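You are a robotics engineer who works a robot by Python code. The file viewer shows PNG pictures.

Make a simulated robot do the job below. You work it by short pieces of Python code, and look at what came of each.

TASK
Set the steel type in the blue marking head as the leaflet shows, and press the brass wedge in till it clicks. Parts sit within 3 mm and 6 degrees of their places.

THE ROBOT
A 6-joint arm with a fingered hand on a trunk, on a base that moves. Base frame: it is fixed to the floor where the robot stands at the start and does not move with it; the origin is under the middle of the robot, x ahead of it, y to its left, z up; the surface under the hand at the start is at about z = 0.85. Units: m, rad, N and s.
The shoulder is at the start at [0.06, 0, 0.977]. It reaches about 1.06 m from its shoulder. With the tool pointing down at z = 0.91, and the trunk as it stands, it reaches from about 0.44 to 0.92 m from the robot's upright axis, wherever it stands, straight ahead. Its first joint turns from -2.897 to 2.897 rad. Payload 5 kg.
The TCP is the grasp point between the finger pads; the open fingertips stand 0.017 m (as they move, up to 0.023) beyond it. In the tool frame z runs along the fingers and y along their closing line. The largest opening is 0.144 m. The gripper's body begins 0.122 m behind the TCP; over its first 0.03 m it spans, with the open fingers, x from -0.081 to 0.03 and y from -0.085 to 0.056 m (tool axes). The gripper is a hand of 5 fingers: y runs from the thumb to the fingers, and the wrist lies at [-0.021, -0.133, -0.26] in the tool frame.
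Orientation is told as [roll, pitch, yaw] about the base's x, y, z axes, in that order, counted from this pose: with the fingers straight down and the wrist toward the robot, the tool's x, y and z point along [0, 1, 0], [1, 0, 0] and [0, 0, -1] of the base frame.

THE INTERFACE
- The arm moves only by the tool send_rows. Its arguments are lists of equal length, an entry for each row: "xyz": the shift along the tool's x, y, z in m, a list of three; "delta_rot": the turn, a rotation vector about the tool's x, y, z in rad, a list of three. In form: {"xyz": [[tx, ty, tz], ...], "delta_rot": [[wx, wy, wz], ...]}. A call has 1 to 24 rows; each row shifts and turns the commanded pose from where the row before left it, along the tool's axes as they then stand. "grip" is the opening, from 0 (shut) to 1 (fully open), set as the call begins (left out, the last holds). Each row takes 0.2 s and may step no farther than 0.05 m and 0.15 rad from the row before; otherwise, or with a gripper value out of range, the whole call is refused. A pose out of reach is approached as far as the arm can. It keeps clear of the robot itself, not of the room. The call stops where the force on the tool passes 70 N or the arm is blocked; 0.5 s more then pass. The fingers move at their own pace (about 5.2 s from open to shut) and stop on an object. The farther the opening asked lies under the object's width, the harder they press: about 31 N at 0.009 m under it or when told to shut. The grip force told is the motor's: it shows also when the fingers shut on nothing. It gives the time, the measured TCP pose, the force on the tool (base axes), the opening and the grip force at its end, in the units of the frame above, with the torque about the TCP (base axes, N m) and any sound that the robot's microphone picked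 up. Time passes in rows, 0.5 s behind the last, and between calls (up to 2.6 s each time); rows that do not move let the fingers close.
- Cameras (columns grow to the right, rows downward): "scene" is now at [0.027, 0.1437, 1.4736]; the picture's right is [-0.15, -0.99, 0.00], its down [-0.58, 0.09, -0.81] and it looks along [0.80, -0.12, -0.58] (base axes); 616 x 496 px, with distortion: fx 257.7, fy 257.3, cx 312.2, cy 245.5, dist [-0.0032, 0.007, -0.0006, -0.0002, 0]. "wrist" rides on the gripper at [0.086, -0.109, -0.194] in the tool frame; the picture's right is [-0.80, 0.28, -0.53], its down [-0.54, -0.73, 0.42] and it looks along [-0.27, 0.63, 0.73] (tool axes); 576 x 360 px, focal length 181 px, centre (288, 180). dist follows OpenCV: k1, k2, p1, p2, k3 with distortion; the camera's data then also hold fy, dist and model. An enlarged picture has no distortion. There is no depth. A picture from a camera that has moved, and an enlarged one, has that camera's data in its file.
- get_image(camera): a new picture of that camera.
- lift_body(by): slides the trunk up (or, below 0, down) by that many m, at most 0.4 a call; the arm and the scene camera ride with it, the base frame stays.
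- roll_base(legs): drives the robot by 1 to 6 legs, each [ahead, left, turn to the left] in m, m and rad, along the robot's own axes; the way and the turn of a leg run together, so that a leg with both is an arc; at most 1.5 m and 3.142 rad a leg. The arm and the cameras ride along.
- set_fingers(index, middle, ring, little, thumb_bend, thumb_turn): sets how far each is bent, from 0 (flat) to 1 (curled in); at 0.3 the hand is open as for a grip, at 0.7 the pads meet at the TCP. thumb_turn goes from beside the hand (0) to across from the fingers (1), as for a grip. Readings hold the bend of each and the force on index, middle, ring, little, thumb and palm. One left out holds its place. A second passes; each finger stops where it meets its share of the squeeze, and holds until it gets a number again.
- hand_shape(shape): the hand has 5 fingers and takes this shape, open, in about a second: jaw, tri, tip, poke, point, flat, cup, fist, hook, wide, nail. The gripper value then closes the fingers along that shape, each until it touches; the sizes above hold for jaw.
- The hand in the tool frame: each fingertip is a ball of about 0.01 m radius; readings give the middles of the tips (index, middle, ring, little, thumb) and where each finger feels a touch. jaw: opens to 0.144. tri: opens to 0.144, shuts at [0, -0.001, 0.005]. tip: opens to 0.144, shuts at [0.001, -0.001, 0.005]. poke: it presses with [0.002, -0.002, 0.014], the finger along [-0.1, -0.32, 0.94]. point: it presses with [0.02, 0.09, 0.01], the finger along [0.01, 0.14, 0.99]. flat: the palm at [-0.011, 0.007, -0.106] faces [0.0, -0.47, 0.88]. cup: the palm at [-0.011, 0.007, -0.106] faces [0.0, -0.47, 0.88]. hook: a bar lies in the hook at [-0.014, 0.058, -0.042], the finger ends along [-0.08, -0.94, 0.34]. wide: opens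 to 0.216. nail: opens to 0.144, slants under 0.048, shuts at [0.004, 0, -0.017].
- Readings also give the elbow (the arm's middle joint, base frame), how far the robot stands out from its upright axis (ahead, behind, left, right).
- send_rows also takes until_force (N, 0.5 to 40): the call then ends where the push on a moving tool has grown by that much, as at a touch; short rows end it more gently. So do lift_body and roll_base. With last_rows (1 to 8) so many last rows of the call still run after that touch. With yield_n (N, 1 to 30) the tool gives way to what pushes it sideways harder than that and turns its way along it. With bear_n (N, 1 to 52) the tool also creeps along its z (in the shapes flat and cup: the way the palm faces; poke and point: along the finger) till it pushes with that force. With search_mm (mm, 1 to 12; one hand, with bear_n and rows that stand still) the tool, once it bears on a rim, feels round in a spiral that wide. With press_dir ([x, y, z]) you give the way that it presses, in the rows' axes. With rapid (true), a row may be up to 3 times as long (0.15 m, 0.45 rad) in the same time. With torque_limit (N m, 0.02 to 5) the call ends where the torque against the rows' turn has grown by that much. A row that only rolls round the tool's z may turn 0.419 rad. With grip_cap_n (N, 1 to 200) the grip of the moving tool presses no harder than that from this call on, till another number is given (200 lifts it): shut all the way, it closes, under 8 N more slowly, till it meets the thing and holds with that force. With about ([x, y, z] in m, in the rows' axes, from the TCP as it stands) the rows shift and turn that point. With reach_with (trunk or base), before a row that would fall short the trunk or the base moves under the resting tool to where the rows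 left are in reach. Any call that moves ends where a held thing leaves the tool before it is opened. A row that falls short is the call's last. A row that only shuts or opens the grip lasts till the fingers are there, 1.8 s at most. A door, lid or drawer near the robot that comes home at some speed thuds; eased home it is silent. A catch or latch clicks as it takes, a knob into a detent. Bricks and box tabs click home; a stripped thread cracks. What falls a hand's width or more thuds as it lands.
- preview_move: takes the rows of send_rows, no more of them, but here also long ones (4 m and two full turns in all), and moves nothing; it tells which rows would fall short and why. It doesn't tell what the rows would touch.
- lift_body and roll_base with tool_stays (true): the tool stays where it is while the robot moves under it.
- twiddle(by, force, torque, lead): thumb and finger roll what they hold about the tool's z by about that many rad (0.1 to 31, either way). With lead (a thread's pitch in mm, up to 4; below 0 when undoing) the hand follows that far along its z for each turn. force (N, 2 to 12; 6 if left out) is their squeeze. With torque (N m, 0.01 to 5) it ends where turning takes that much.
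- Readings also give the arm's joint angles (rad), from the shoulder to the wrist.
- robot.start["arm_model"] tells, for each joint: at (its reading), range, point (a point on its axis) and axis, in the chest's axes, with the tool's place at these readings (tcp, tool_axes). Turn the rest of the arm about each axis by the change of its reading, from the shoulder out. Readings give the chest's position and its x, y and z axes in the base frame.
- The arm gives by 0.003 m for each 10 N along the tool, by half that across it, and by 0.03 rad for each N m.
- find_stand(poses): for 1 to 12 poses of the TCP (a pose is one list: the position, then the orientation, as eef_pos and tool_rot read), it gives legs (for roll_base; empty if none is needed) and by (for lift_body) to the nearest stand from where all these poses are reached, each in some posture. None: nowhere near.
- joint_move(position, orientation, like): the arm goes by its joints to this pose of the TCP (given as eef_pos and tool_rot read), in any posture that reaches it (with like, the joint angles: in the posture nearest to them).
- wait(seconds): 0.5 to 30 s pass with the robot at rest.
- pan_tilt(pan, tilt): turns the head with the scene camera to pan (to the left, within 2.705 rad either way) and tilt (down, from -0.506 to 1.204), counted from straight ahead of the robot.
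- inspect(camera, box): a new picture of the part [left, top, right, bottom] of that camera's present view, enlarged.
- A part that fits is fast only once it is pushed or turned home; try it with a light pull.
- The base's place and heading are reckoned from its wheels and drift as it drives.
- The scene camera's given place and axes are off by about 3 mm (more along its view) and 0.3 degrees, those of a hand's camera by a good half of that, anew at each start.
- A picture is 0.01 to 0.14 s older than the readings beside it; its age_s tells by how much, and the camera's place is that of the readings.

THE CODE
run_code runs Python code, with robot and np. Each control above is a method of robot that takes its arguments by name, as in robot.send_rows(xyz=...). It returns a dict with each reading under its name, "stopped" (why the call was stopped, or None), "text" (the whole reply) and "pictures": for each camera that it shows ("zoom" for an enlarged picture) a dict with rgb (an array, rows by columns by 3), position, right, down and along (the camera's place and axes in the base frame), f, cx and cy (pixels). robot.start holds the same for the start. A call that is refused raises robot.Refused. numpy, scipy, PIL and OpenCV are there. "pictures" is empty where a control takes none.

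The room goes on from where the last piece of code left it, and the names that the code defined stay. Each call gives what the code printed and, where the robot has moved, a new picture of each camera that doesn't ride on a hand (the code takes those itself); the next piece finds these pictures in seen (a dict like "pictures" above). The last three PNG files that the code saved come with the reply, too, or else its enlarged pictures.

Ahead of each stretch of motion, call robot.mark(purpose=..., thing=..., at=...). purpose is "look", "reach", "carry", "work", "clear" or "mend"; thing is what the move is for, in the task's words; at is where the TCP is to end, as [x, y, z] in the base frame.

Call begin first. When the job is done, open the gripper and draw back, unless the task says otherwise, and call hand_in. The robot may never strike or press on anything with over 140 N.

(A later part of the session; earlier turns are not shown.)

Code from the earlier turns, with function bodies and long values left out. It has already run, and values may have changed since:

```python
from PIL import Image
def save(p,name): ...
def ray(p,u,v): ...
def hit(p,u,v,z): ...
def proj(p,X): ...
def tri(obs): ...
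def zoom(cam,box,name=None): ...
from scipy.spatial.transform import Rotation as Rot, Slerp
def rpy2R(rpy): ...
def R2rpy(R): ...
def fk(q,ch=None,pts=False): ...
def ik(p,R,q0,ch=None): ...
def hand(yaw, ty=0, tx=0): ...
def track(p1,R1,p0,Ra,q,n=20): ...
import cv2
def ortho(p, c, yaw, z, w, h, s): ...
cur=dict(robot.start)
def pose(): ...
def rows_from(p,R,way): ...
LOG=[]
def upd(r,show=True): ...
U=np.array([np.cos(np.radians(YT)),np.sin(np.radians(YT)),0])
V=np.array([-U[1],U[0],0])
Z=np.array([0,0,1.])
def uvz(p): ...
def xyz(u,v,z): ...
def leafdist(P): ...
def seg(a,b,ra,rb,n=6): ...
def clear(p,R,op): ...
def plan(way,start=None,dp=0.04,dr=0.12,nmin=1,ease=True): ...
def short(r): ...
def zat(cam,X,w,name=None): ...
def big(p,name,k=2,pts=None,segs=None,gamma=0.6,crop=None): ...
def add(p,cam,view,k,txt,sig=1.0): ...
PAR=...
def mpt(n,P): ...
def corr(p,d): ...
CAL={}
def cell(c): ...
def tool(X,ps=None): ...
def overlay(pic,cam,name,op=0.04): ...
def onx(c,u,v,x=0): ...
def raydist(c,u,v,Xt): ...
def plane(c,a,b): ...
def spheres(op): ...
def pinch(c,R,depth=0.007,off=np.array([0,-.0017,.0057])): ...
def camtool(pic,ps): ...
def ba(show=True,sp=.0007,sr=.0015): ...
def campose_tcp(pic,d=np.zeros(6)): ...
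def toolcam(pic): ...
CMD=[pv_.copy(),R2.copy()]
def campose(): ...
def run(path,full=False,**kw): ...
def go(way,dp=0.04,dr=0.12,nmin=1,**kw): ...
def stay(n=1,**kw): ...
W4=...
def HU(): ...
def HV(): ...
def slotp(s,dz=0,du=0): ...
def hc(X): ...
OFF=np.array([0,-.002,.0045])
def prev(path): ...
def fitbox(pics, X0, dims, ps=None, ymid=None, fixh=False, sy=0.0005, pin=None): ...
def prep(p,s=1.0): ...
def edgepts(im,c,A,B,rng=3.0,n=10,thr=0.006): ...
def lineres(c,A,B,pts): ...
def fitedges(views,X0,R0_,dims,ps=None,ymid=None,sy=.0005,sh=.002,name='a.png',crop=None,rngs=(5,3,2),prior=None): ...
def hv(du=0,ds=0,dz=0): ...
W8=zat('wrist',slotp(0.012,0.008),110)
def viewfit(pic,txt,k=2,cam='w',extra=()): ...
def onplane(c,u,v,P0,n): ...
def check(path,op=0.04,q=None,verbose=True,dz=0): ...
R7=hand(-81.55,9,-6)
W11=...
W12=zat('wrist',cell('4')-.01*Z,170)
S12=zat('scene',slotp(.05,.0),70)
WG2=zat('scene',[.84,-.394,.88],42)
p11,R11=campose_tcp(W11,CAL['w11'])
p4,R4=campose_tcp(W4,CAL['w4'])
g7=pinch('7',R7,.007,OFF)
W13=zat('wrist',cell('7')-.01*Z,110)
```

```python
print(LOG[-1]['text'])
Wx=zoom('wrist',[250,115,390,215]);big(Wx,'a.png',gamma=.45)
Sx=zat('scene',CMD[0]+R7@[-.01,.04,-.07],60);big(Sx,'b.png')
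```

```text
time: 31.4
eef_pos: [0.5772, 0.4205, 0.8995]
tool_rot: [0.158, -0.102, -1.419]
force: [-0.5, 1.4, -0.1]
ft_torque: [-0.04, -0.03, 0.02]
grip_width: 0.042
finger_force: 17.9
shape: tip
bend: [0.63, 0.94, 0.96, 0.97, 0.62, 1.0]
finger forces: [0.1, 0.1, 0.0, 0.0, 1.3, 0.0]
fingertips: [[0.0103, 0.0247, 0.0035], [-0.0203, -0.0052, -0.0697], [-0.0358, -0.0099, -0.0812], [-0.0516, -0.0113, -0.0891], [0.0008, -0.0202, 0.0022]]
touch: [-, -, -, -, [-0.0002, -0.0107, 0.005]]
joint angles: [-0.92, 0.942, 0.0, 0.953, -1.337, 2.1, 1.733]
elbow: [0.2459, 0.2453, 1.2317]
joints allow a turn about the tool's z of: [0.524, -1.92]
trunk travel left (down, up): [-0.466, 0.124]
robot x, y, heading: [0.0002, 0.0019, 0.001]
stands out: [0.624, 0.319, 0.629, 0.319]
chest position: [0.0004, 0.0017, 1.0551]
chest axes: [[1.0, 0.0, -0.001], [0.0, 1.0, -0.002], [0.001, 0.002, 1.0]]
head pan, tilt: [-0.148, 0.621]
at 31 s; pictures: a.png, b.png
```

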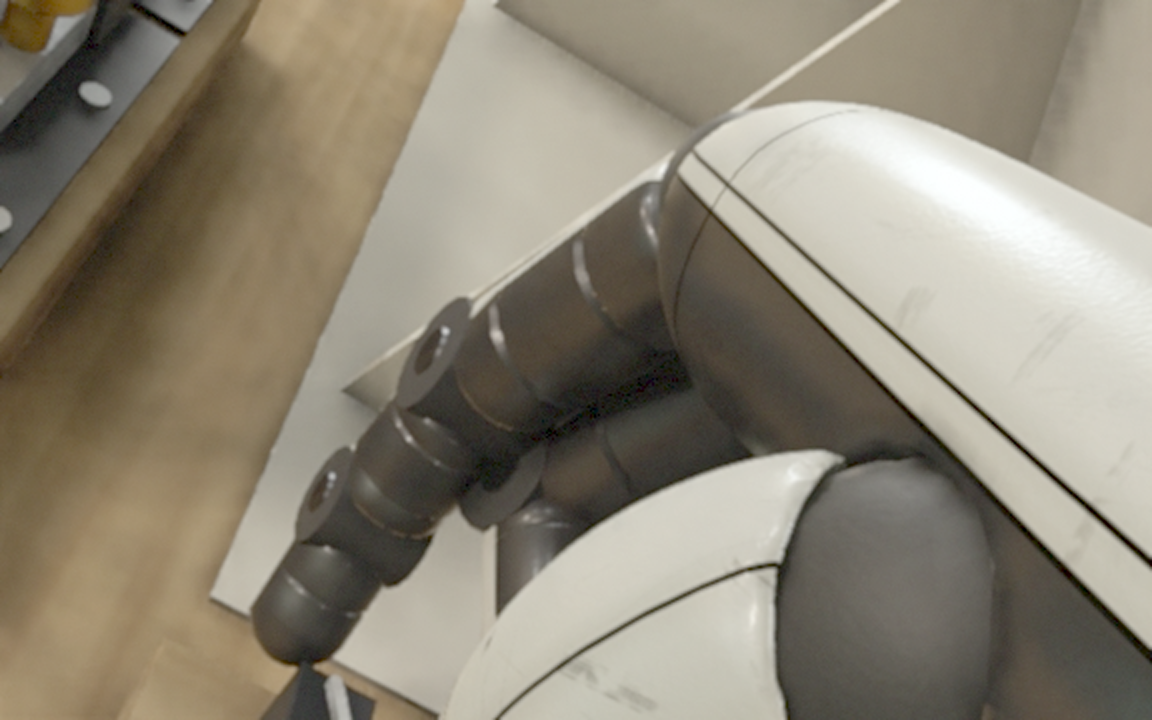

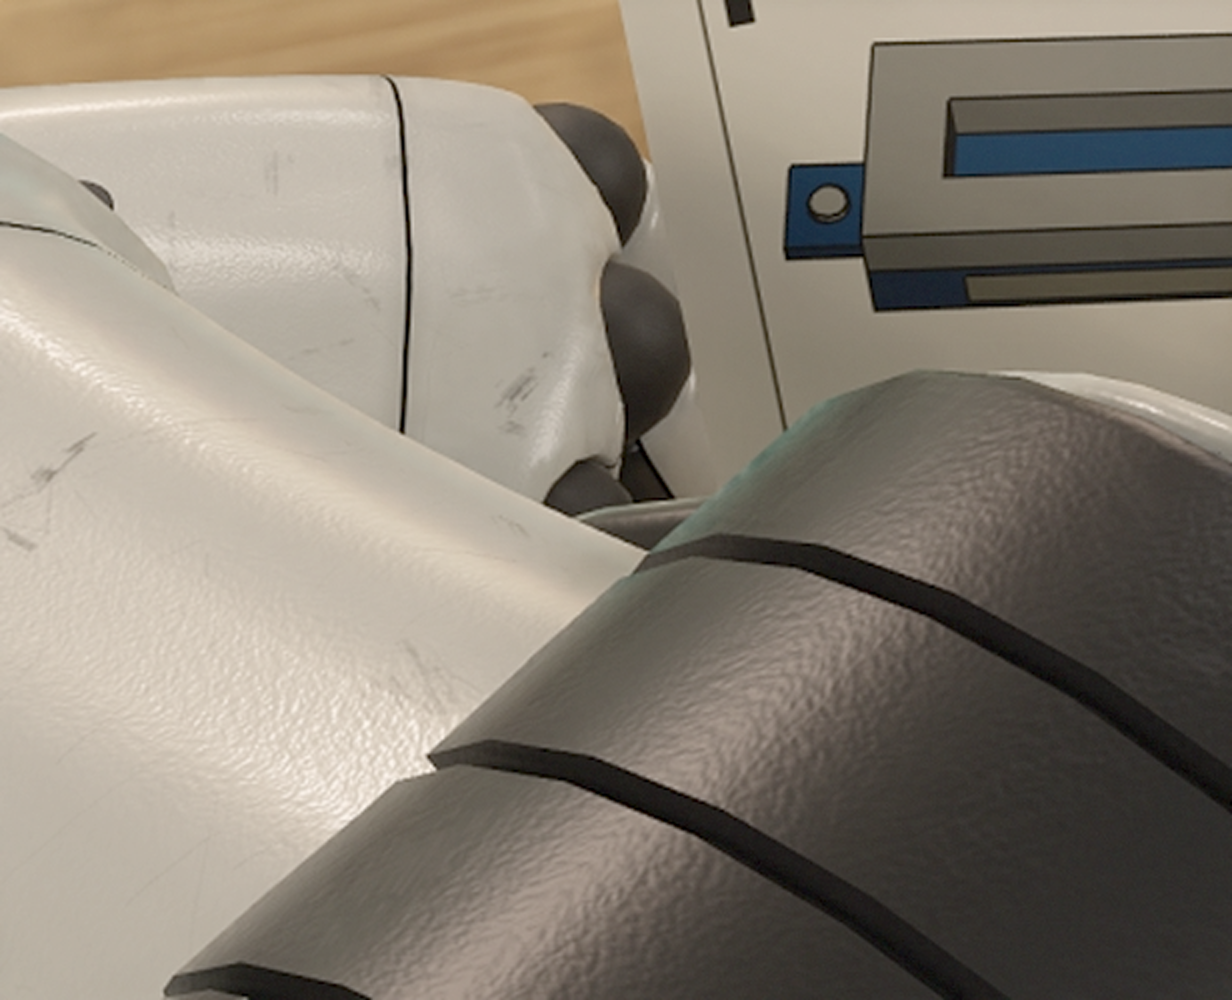

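```python
robot.mark(purpose='mend',thing='steel type 7',at=CMD[0].tolist())
r=stay(2,grip=0.044/0.144,grip_cap_n=200);print(cur['fingertips'],cur['bend'])
W13=zat('wrist',cell('7')-.01*Z,110);big(W13,'a.png')
```

```text
t 32.8 stop None uvz [0.634  0.3295 0.8985] rot [0.159, -0.102, -1.422] F [0.7, 0.1, -0.1] T [-0.02, 0.0, 0.0] w 0.0434 ff 0.1 [0.0, 0.0, 0.1, 0.0, 0.1, 0.1]
  cmd [0.6326 0.3323 0.8988] read-cmd [ 1.4 -2.8 -0.3] cam-cmd [ 1.1 -0.6  0.3] rot [0.0029 0.0004 0.0046] tips [0.0076, 0.0266, 0.0047] [0.0004, -0.0283, 0.0034] [('mean force', [0.02, 1.21, 0.12])]
[[0.0076, 0.0266, 0.0047], [-0.0175, -0.0055, -0.0697], [-0.0369, -0.0108, -0.08], [-0.0516, -0.0113, -0.0891], [0.0004, -0.0283, 0.0034]] [0.61, 0.94, 0.96, 0.97, 0.59, 1.0]
at 33 s; pictures: scene, a.png
```

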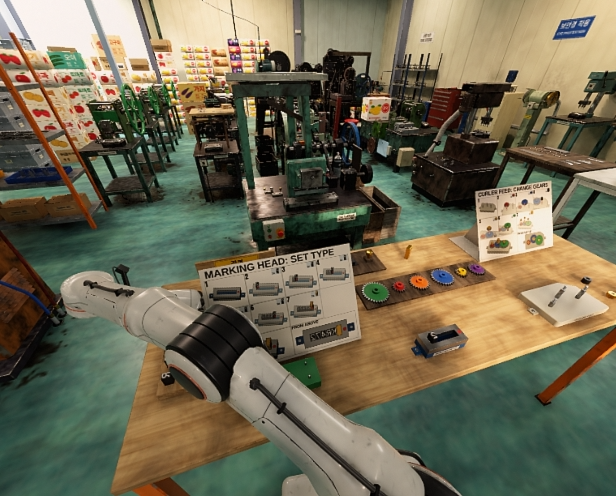

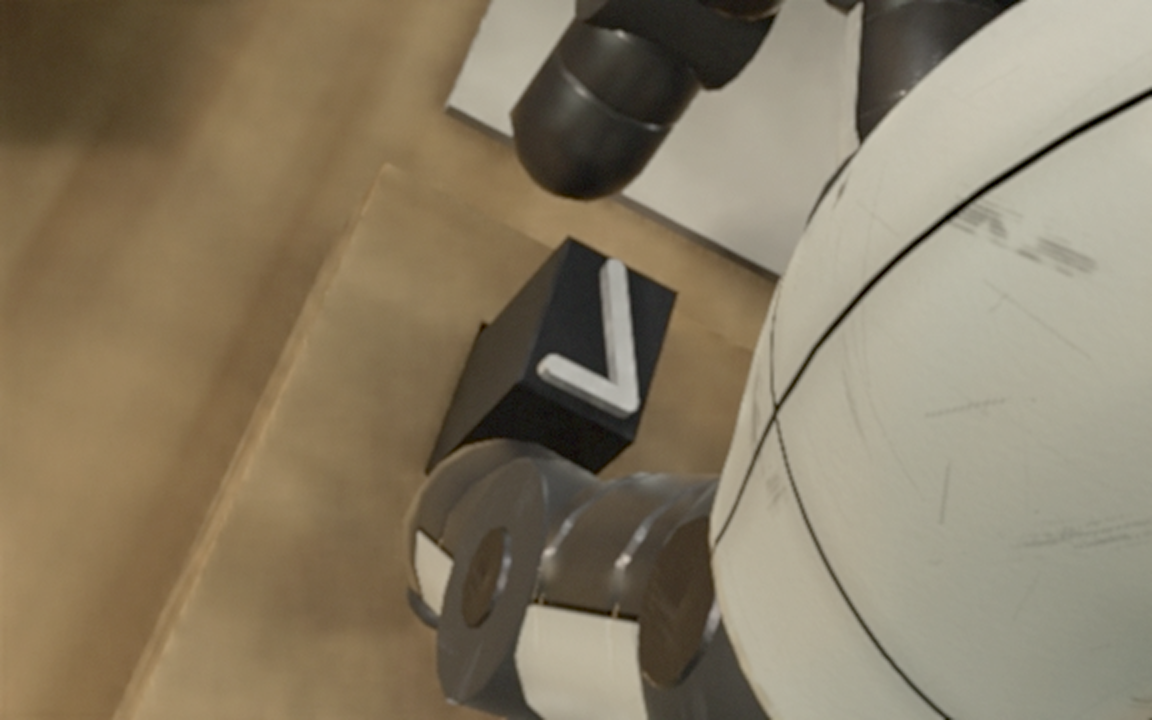

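```python
r=upd(robot.set_fingers(index=0.5,middle=1.0,ring=1.0,little=1.0))
W13=zat('wrist',cell('7')-.01*Z,110);big(W13,'a.png')
Wx=zoom('wrist',[250,115,390,215]);big(Wx,'b.png',gamma=.45)
```

```text
time: 33.8
eef_pos: [0.5782, 0.4197, 0.8985]
tool_rot: [0.159, -0.102, -1.422]
force: [0.4, 0.1, -0.4]
mean force: [0.1, -0.13, -0.11]
ft_torque: [-0.02, -0.01, -0.02]
grip_width: 0.064
finger_force: 0.0
shape: fingers
bend: [0.5, 1.0, 1.0, 1.0, 0.57, 1.0]
finger forces: [0.1, 0.0, 0.0, 0.1, 0.0, 0.0]
fingertips: [[0.0098, 0.0458, 0.0059], [-0.0143, -0.0095, -0.0811], [-0.0349, -0.0147, -0.0878], [-0.0523, -0.0135, -0.0949], [-0.0003, -0.0331, 0.0041]]
joint angles: [-0.918, 0.946, 0.0, 0.948, -1.339, 2.103, 1.73]
elbow: [0.2456, 0.2477, 1.2316]
trunk travel left (down, up): [-0.466, 0.124]
robot x, y, heading: [0.0002, 0.0019, 0.001]
stands out: [0.625, 0.319, 0.629, 0.319]
chest position: [0.0005, 0.0018, 1.0551]
chest axes: [[1.0, 0.0, -0.001], [0.0, 1.0, -0.002], [0.001, 0.002, 1.0]]
head pan, tilt: [-0.148, 0.621]
at 34 s; pictures: scene, a.png, b.png
```

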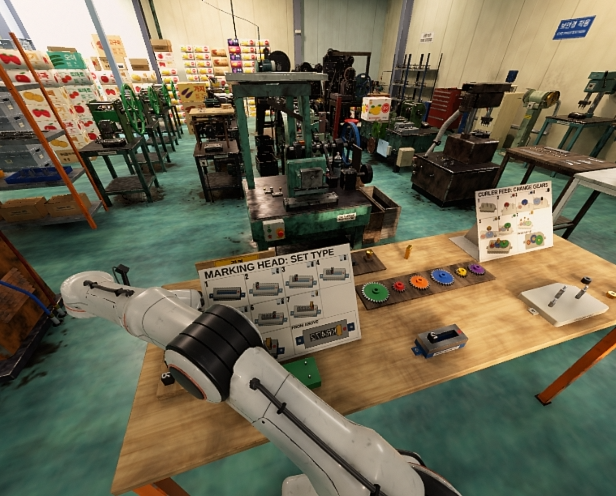

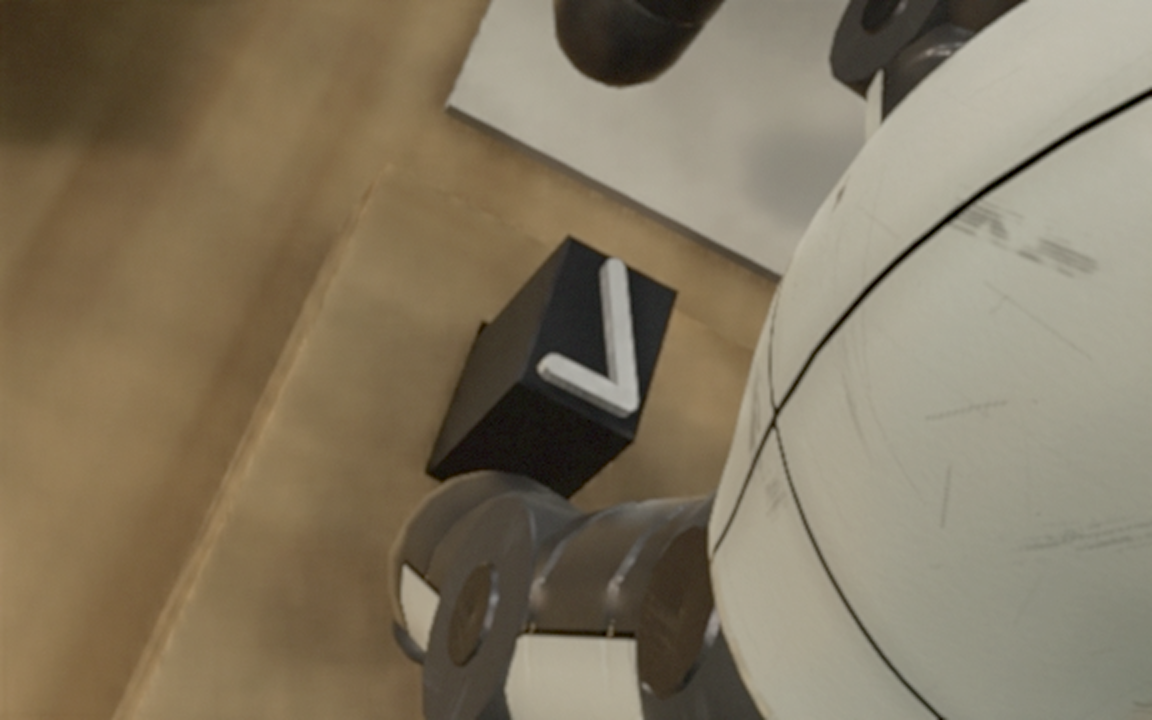

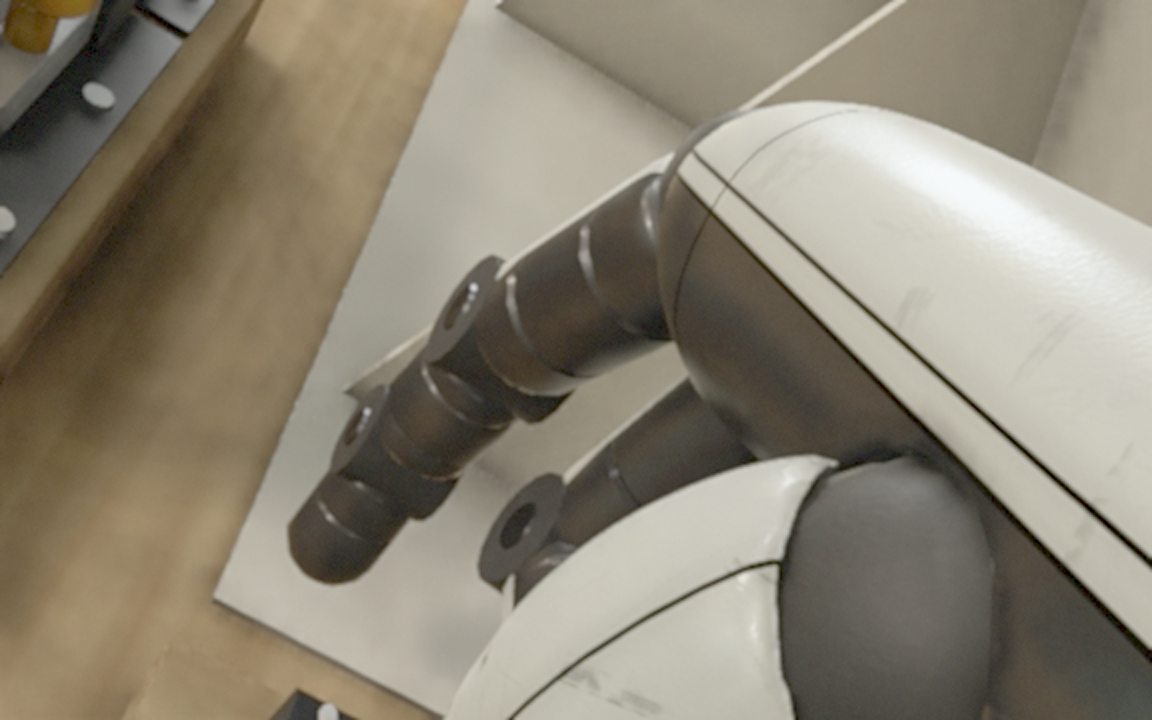

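```python
r=run([(g7+.018*Z+.003*V,R7),(g7+.026*Z+.004*V,R7)]);
r=stay(3,grip=0.036/0.144);print(cur['shape'],cur['fingertips'],cur['bend'])
W13=zat('wrist',cell('7')-.0*Z,130);big(W13,'a.png')
```

```text
t 34.5 stop None uvz [0.6343 0.3338 0.9251] rot [0.161, -0.101, -1.42] F [0.2, -0.4, 0.7] T [0.0, -0.02, 0.0] w 0.064 ff 0.0 [0.0, 0.1, 0.0, 0.0, 0.0, 0.0]
  cmd [0.6326 0.3363 0.9248] read-cmd [ 1.7 -2.5  0.3] cam-cmd [0.3 0.3 1.7] rot [0.004  0.0015 0.0025] tips [0.0098, 0.0458, 0.0059] [-0.0003, -0.0331, 0.0041] []
t 36.4 stop None uvz [0.6344 0.3339 0.9247] rot [0.159, -0.103, -1.422] F [0.9, 0.0, -0.2] T [0.02, -0.01, 0.0] w 0.0357 ff 0.2 [0.0, 0.0, 0.0, 0.0, 0.0, 0.1]
  cmd [0.6326 0.3363 0.9248] read-cmd [ 1.8 -2.4 -0.1] cam-cmd [0.5 0.3 1.3] rot [0.0034 0.001  0.0023] tips [0.0001, 0.0271, 0.006] [0.0, -0.0286, 0.0037] [('mean force', [-0.09, 0.19, 0.17])]
tip [[0.0001, 0.0271, 0.006], [-0.0119, -0.0046, -0.0658], [-0.0351, -0.0101, -0.0788], [-0.0519, -0.0126, -0.0884], [0.0, -0.0286, 0.0037]] [0.6, 0.93, 0.95, 0.96, 0.6, 1.0]
at 36 s; pictures: scene, a.png
```

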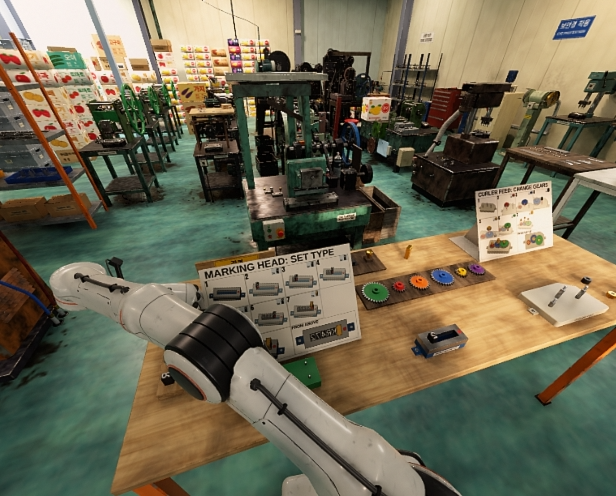

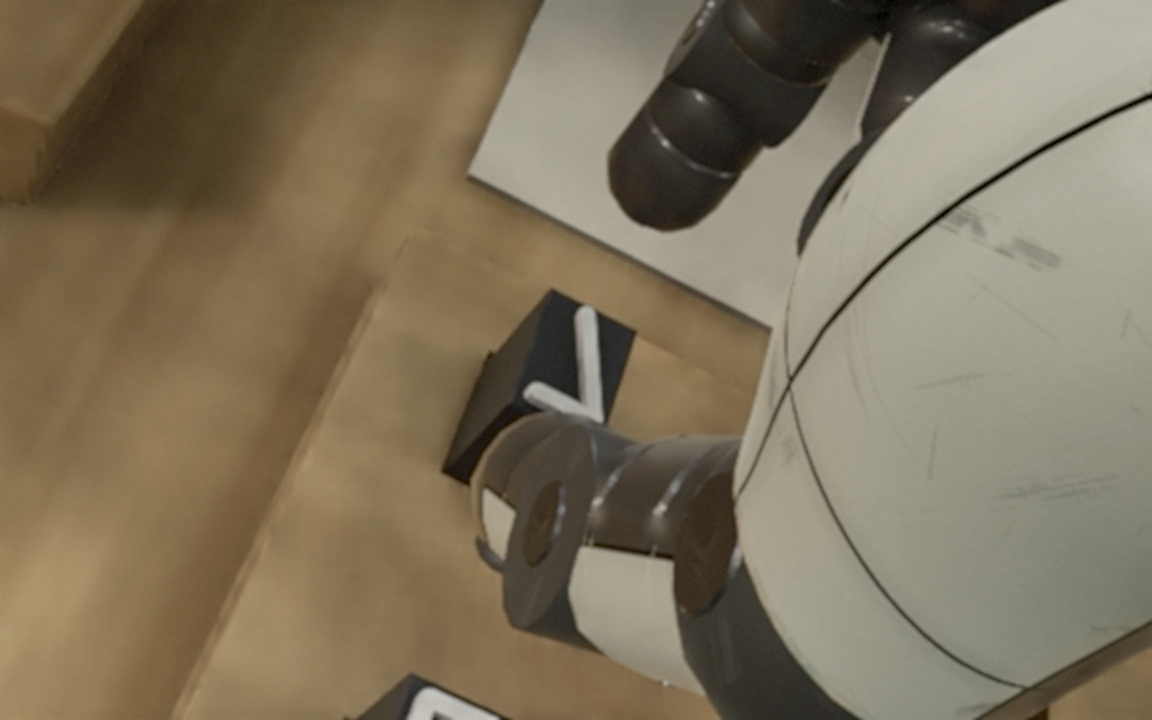

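```python
d=viewfit(W13,'7pFR 490 352;7pFL 441 471;LtFR 411 673')
c=corr(W13,CAL['w']+d);pp,Rp=campose_tcp(W13,d)
A_=uvz(hit(c,552/2-.25,288/2-.25,PAR['zt']));B_=uvz(hit(c,637/2-.25,331/2-.25,PAR['zt']));print(A_,B_,uvz(mpt('7tFR',PAR)),uvz(mpt('7tNR',PAR)),uvz(pp-CMD[0]))
sh=(A_+B_-uvz(mpt('7tFR',PAR))-uvz(mpt('7tNR',PAR)))/2;print(sh)
CMD[0]=pp.copy();g7=pinch('7',R7,.007,OFF)+xyz(*sh)
robot.mark(purpose='reach',thing='steel type 7',at=g7.tolist())
r=go([(g7+.016*Z+.0005*V,R7),(g7,R7)],dp=0.008,until_force=4)
if not r['stopped'] and abs(cur['fingertips'][0][0])<.002:
    r=stay(3,grip=0,grip_cap_n=18)
W14=zat('wrist',cell('7')-.01*Z,110);big(W14,'a.png')
```

```text
view [ 0.0005 -0.0005  0.0004  0.0007 -0.0012 -0.001 ] res 1.0
[0.6415 0.3238 0.9011] [0.6258 0.3239 0.9011] [0.6411 0.3229 0.9011] [0.6254 0.3229 0.9011] [ 0.0004 -0.0005  0.0015]
[0.0004 0.0009 0.    ]
t 38.0 stop None uvz [0.6335 0.3323 0.896 ] rot [0.159, -0.103, -1.422] F [-0.2, 0.0, 0.2] T [-0.02, 0.04, -0.01] w 0.0365 ff 0.0 [0.0, 0.0, 0.0, 0.0, 0.1, 0.1]
  cmd [0.633  0.3332 0.8988] read-cmd [ 0.5 -0.9 -2.8] cam-cmd [ 1.1  0.1 -1.3] rot [ 0.0044 -0.0004  0.0025] tips [0.0001, 0.0271, 0.006] [0.0, -0.0286, 0.0037] []
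t 40.3 stop None uvz [0.6332 0.3323 0.8961] rot [0.159, -0.103, -1.422] F [-1.2, -0.8, 0.2] T [-0.01, 0.01, 0.01] w 0.0177 ff 17.8 [15.9, 0.0, 0.0, 0.0, 15.9, 0.1]
  cmd [0.633  0.3332 0.8988] read-cmd [ 0.2 -1.  -2.7] cam-cmd [ 0.8  0.1 -1.2] rot [0.0046 0.0001 0.0023] tips [0.0016, 0.0146, 0.005] [0.0005, -0.0233, 0.0034] [('mean force', [-0.12, -0.03, 0.05]), ('touch', [[0.0021, 0.0069, 0.0053], None, None, None, [0.0006, -0.0141, 0.0038]])]
at 40 s; pictures: scene, a.png
```

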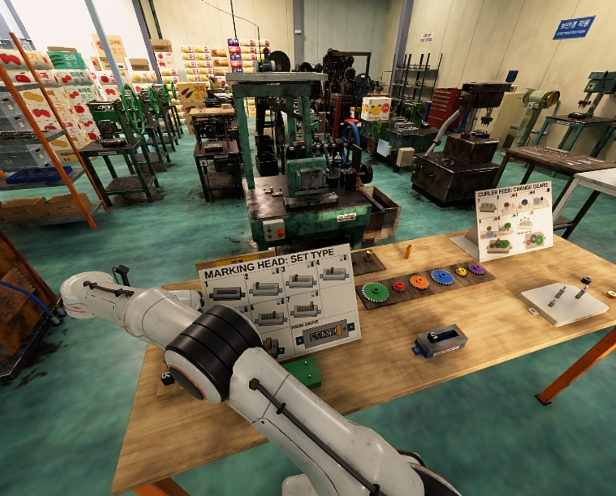

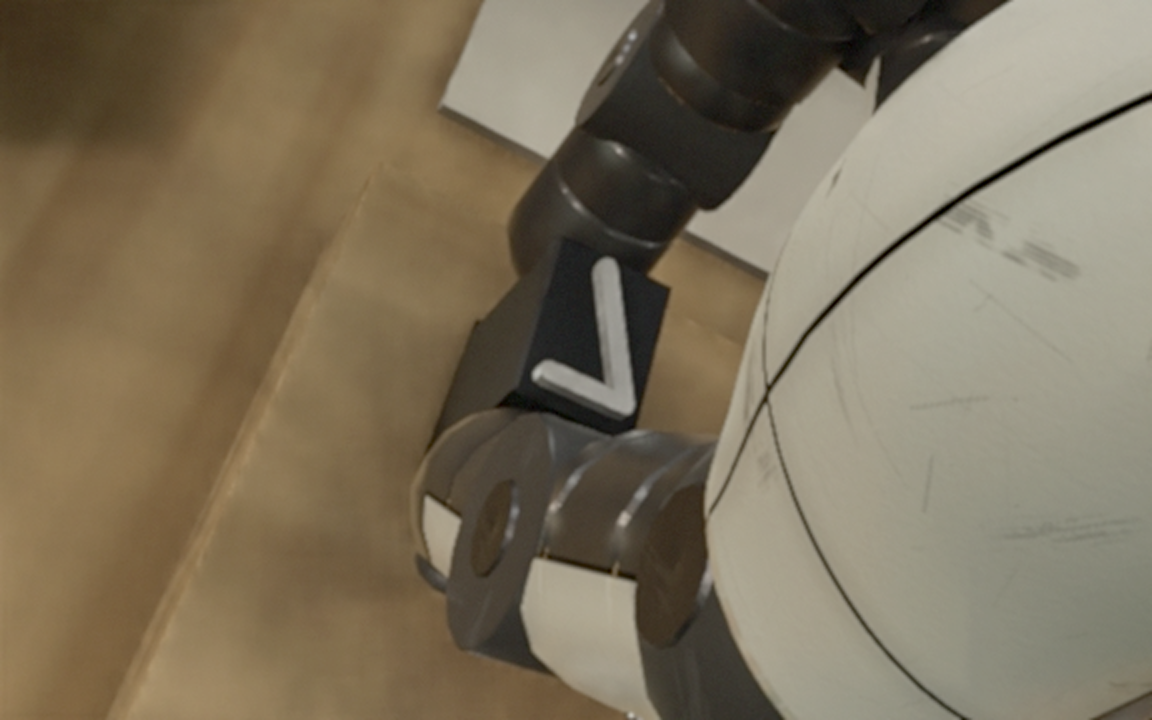

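```python
OFF7=np.array([0,-.0036,.0045])
RH=hand(-171.9,9,-6);hov=slotp(0.029,0.047)-RH@OFF7
robot.mark(purpose='carry',thing='steel type 7',at=(slotp(0.0245,0.014)-RH@OFF7).tolist())
r=go([(g7+0.018*Z,R7)],dp=0.009,until_force=6)
W15=zat('wrist',CMD[0]-0.015*Z,100)
way2=[(g7+.05*Z+.008*V-.002*U,R7),(xyz(.56,0.366,.975),R7),(xyz(.46,0.31,.99),hand(-90,9,-6)),(xyz(.42,0.0,.995),hand(-128,9,-6)),(hov+.033*Z+.04*V,hand(-168,9,-6)),(hov+.02*Z+.001*V,RH),(hov,RH)]
path=plan(way2,start=CMD,dp=.047,dr=.13);q,mn=check(path,.02,verbose=False);t=prev(path);print(len(path),mn,t[:200],[hc(p_).round(0) for p_,_ in path[-4:]])
if not r['stopped'] and t.startswith('every') and mn>.008:
    r=run(path)
    W16=zat('wrist',slotp(0.04,0.0),150);big(W16,'a.png')
    W17=zat('wrist',slotp(0.03,0.02),96);big(W17,'b.png',gamma=.45)
    S16=zat('scene',slotp(0.04,0.01),60);big(S16,'c.png')
```

```text
t 41.5 stop None uvz [0.6327 0.3321 0.9151] rot [0.159, -0.1, -1.421] F [0.0, 0.6, -1.1] T [0.0, 0.01, -0.02] w 0.0181 ff 18.1 [16.3, 0.0, 0.0, 0.0, 16.3, 0.0]
  cmd [0.633  0.3332 0.9168] read-cmd [-0.2 -1.1 -1.7] cam-cmd [ 0.6 -1.  -0.3] rot [0.0038 0.0002 0.0034] tips [0.0016, 0.0146, 0.005] [0.0005, -0.0233, 0.0034] [('touch', [[0.0028, 0.0072, 0.0048], None, None, None, [0.0, -0.0133, 0.0039]])]
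21 0.013797734381820661 every row is in reach
fingertips at the last pose, as now bent (base frame): [[0.409, -0.29, 0.938], [0.43, -0.259, 1.02], [0.43, -0.235, 1.026], [0.43, -0.216, 1.03], [0.445, -0.282, 0.935]] [array([ -1., -64.,  91.]), array([ -3., -18.,  86.]), array([-3., 26., 74.]), array([-3., 28., 52.])]
t 46.7 stop None uvz [ 0.3769 -0.3452  0.9405] rot [0.156, -0.106, -2.998] F [0.8, 0.7, -1.7] T [0.0, 0.03, 0.0] w 0.0172 ff 17.9 [15.3, 0.1, 0.1, 0.1, 15.3, 0.0]
  cmd [ 0.3743 -0.3415  0.9441] read-cmd [ 2.6 -3.7 -3.6] cam-cmd [ 2.5 -2.  -2.7] rot [0.0036 0.0009 0.0034] tips [0.0028, 0.0144, 0.0052] [0.0016, -0.0238, 0.0041] [('touch', [[0.0034, 0.0079, 0.005], None, None, None, [0.0013, -0.014, 0.0037]])]
at 47 s; pictures: scene, a.png, b.png, c.png
```

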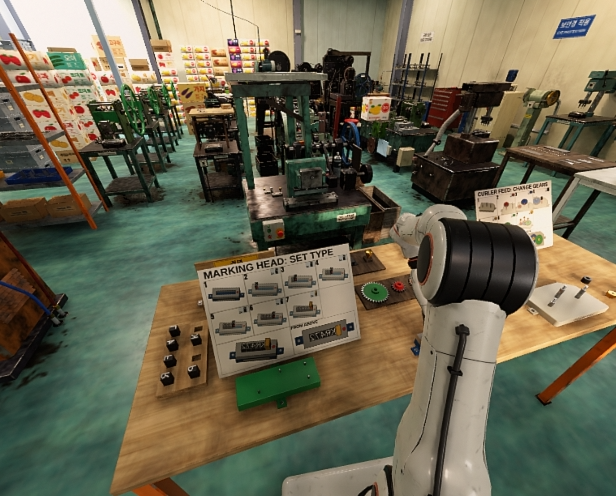

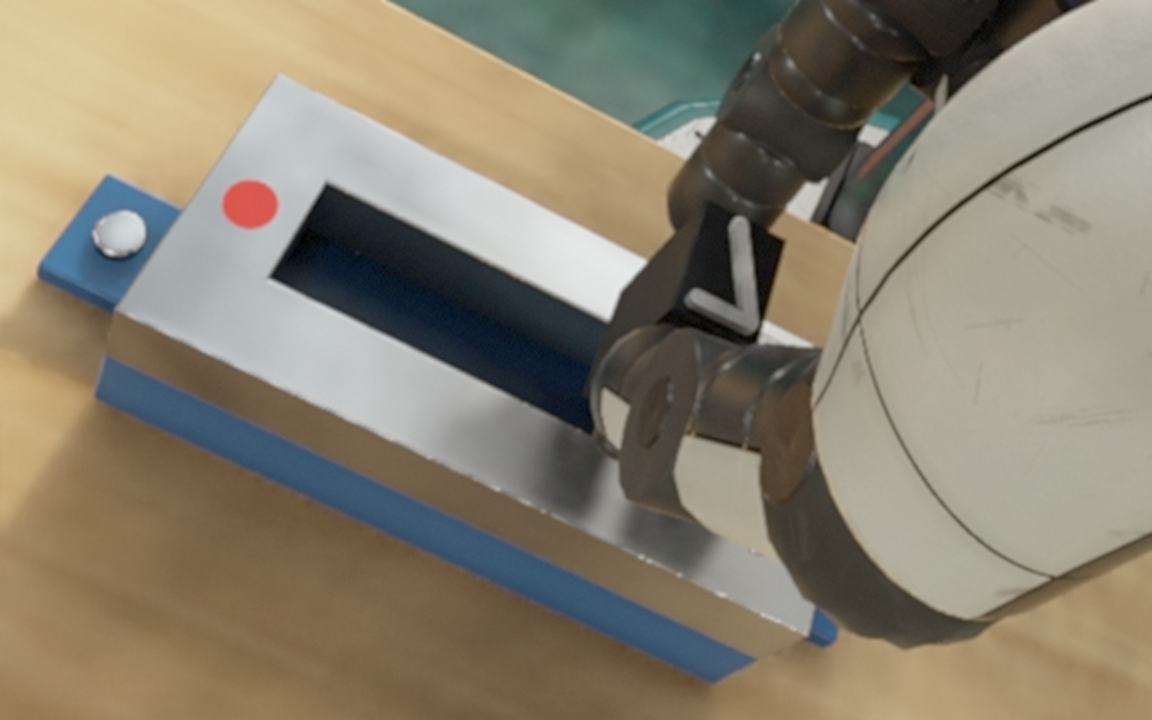

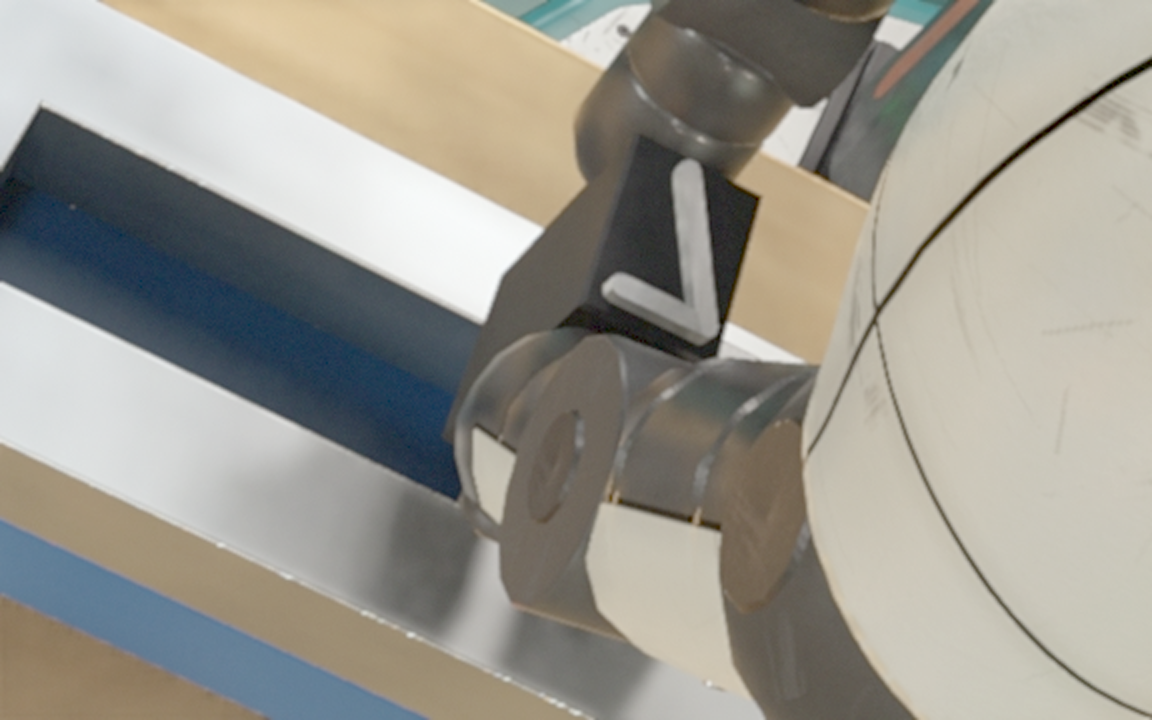

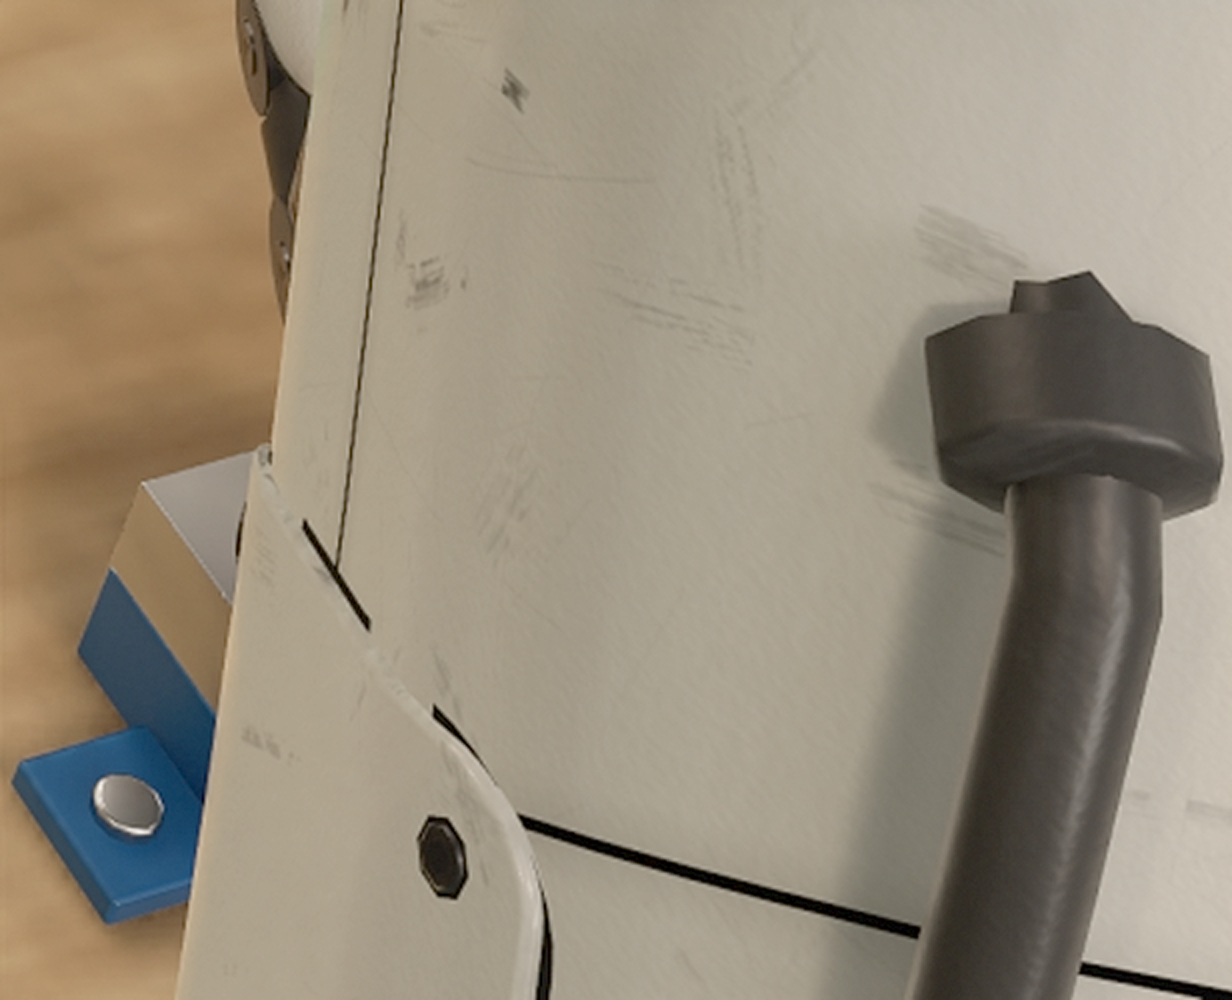

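```python
add(W16,'w','w16',2,'HtNR 280 73;HtFR 114 310;HbFR 95 397;HbFL 713 684;HsNR 327 181;HsFR 270 278')
add(W17,'w','w16',2,'HsNR 42 104')
ba(sp=.001,sr=.002)
ps=campose_tcp(W17,CAL['w16']);c=corr(W17,CAL['w']+CAL['w16']);print('tcp',hc(ps[0]))
TD=(PAR['tb'],PAR['ta'],.0415)
Xb,Rb=fitbox([(c,2,{'tNR':(640,135),'tNL':(761,198),'tFL':(718,356),'tFR':(583,305),'bNR':(502,277),'bFR':(444,436)})],slotp(.03,.008),TD,ps,-.0032,fixh=True)
ed=[('bNR','tNR',.05,.6),('bNR','bFR',.08,.7),('tNL','tFL',.05,.95),('tNR','tNL',.1,.95),('tNR','tFR',.1,.9),('bFR','tFR',.85,.97)]
fitedges([(c,ed)],Xb,Rb,TD,sh=3e-4,name=None)
Xb,Rb=fitedges([(c,ed)],Xb,Rb,TD,ps,-.0032,sh=3e-4)
SL=lambda:[(mpt('Hs'+a,PAR),mpt('Hs'+b,PAR)) for a,b in[('FL','FR'),('FL','NL'),('NL','NR'),('NR','FR')]]
big(c,'b.png',segs=SL())
```

```text
{'tx': (0.4284, 0.0006), 'ty': (0.4018, 0.0005), 'tyaw': (0.1471, 0.0014), 'pu': (0.0501, 0.0001), 'pv': (0.0641, 0.0001), 'zt': (0.9009, 0.0014), 'zp': (0.8713, 0.0014), 'ta': (0.0078, 0.0), 'tb': (0.0109, 0.0), 'pa': (0.0088, 0.0), 'pb': (0.0119, 0.0), 'hx': (0.4204, 0.0006), 'hy': (-0.2547, 0.0008), 'hyaw': (0.141, 0.0018), 'hz': (0.8916, 0.0015), 'hb': (0.8504, 0.0016), 'sw': (0.0114, 0.0001), 'sl': (0.0973, 0.0003), 'hw': (0.0277, 0.0001), 'hl0': (0.0189, 0.0002), 'hl1': (0.1159, 0.0003)}
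{'s': array([-0.0037, -0.0012,  0.0001, -0.002 ,  0.0015, -0.0004]), 'w': array([ 0.0005,  0.0008,  0.0002,  0.    , -0.0009, -0.0019])}
{'s0': array([-0.0003, -0.0003, -0.    , -0.0002,  0.0005,  0.0004]), 's11': array([-0.0001, -0.    , -0.0001, -0.0002, -0.0002, -0.0005]), 's2': array([-0.0002, -0.0001,  0.0002, -0.0001,  0.    ,  0.0002]), 's6': array([-0.0001,  0.0001,  0.    ,  0.    , -0.    , -0.0001]), 'w0': array([ 0.0015,  0.0004, -0.0002,  0.0005,  0.0012, -0.0009]), 'w1': array([-0.0005, -0.0008, -0.0003, -0.0002, -0.0017, -0.0002]), 'w11': array([-0.0005,  0.0003, -0.    , -0.0002, -0.001 , -0.0001]), 'w16': array([ 0.0004, -0.    ,  0.0004,  0.0002,  0.0001, -0.0009]), 'w2': array([ 0.0005, -0.0006, -0.0001,  0.0007,  0.0008, -0.0001]), 'w4': array([ 0.0001,  0.0006,  0.0002, -0.0004, -0.0005, -0.0004]), 'w5': array([-0.0004,  0.001 , -0.0003, -0.0009,  0.0008, -0.001 ]), 'w6': array([ 0.0002, -0.0002,  0.0006,  0.0001, -0.0003,  0.0008]), 'w8': array([-0.0007, -0.0001, -0.0003,  0.0001, -0.0001,  0.0018])}
rms 0.5490091121837404 []
tcp [-1.475  29.0678 49.7273]
bottom (u,s,z) mm [-1.68 30.1   9.39] tilt deg about u,v,z [-0.59  1.73  1.55] h 0.0415 sd [0.43 0.16 0.66] [0.24 0.26 0.35] res [-0.6 -2.4  1.3 -3.2 -1.   6.3  0.3 -1.7 -0.4  0.6  0.1  1.  -0.4  3.6]
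bottom (u,s,z) mm [-3.7  29.93  6.68] tilt u,v,z [-1.41  2.08  0.84] h 0.0413 sd [0.79 0.13 1.07] [0.18 0.63 0.24] [('bNRtNR', 8, -0.4), ('bNRbFR', 8, -0.1), ('tNLtFL', 8, -0.2), ('tNRtNL', 7, 0.4), ('tNRtFR', 8, -0.1), ('bFRtFR', 8, -0.2)]
bottom (u,s,z) mm [-2.8  30.22  8.09] tilt u,v,z [-1.3   2.22  0.71] h 0.0412 sd [0.82 0.14 1.18] [0.2  0.7  0.26] [('bNRtNR', 8, -0.4), ('bNRbFR', 8, -0.2), ('tNLtFL', 8, 0.0), ('tNRtNL', 7, 0.4), ('tNRtFR', 8, -0.4), ('bFRtFR', 8, -0.2)]
at 47 s; pictures: a.png, b.png
```

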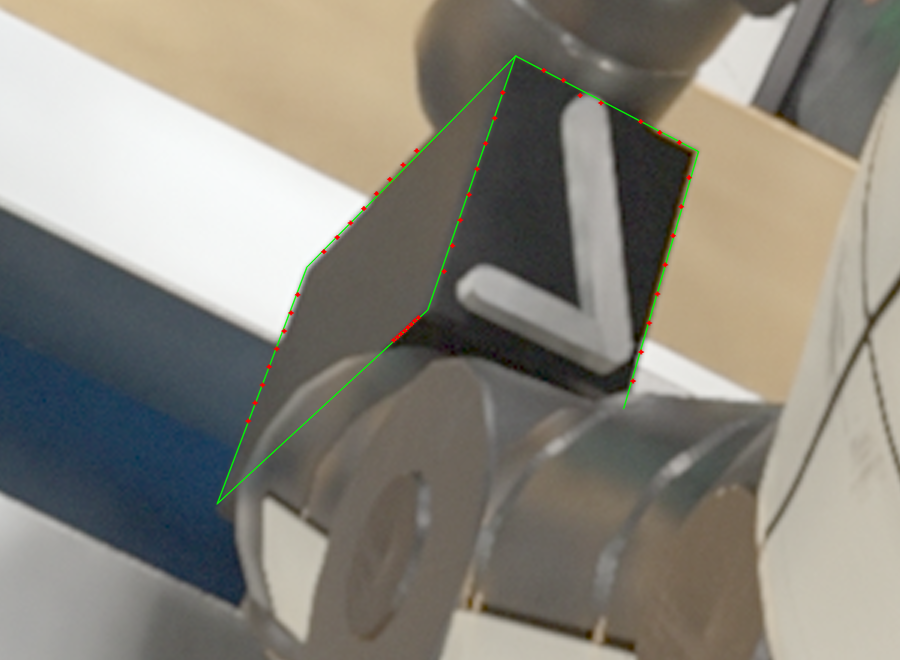

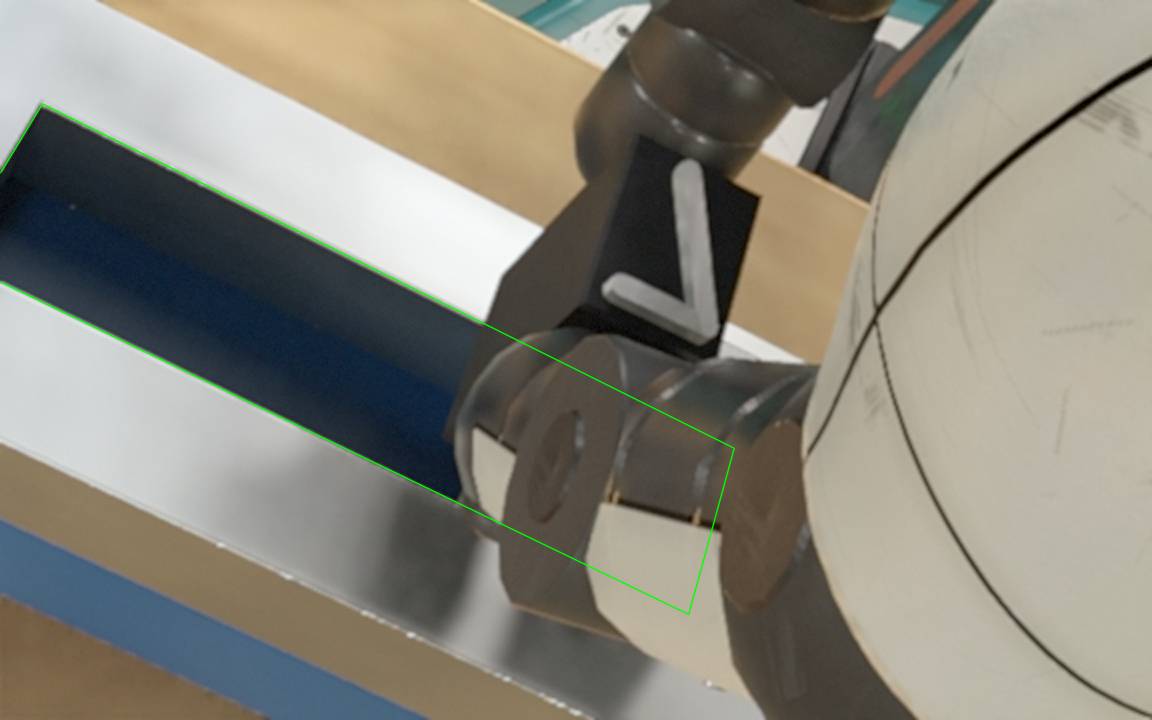

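```python
def rewarp(src,dst):
    J,I=np.meshgrid(np.arange(dst['rgb'].shape[1]),np.arange(dst['rgb'].shape[0]))
    mx=((J-dst['cx'])/dst['f']*src['f']+src['cx']).astype(np.float32);my=((I-dst['cy'])/dst['f']*src['f']+src['cy']).astype(np.float32)
    o=dict(dst);o['rgb']=cv2.remap(np.asarray(src['rgb']),mx,my,cv2.INTER_CUBIC);return o
ims=[(255*(np.asarray(x['rgb'])[40:250,190:400]/255.)**.45).astype(np.uint8) for x in (rewarp(W14,W17),rewarp(W15,W17),W17)]
im=cv2.resize(np.hstack(ims),None,fx=2.4,fy=2.4,interpolation=cv2.INTER_CUBIC)
Image.fromarray(im).save('b.png')
d14=viewfit(W14,'7pFR 476 321');c14=corr(W14,CAL['w']+d14);ps14=campose_tcp(W14,d14)
for uv in [(561,237),(670,288),(634,428)]:
    X=hit(c14,uv[0]/2-.25,uv[1]/2-.25,PAR['zt']);Xt=tool(X,ps14);print(uvz(X),Xt,hc(ps[0]+ps[1]@Xt))
Xb,Rb=fitedges([(c,ed)],Xb,Rb,TD,ps,-.0032,sy=3e-5,sh=1e-4)
fitedges([(rewarp(W15,c),ed)],Xb,Rb,TD,ps,-.0032,sy=3e-5,sh=1e-4,name=None,rngs=(8,5,3,2))
```

```text
view [ 0.0004 -0.0007  0.0002  0.0009  0.0005 -0.    ] res 0.6
[0.642  0.3245 0.9009] [ 0.0084  0.0082 -0.0005] [-9.4075 37.3364 52.3913]
[0.6265 0.3238 0.9009] [-0.0069  0.0088 -0.0029] [-10.1019  21.8287  52.4693]
[0.626  0.3442 0.9009] [-0.007  -0.0115 -0.005 ] [10.2924 21.2861 52.3883]
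bottom (u,s,z) mm [-0.83 30.9  11.61] tilt u,v,z [-0.72  3.53  0.25] h 0.0415 sd [0.36 0.07 0.16] [0.15 0.62 0.3 ] [('bNRtNR', 8, -0.3), ('bNRbFR', 8, -0.2), ('tNLtFL', 8, 0.5), ('tNRtNL', 7, 0.2), ('tNRtFR', 6, -1.2), ('bFRtFR', 8, -0.2)]
bottom (u,s,z) mm [ 2.8  31.61 11.24] tilt u,v,z [-3.38 -2.67  1.62] h 0.0415 sd [0.49 0.12 0.19] [0.18 0.84 0.3 ] [('bNRtNR', 6, 0.7), ('bNRbFR', 6, 0.7), ('tNLtFL', 8, 0.5), ('tNRtNL', 7, -0.8), ('tNRtFR', 8, 0.1), ('bFRtFR', 8, 0.4)]
at 47 s; pictures: b.png, a.png
```

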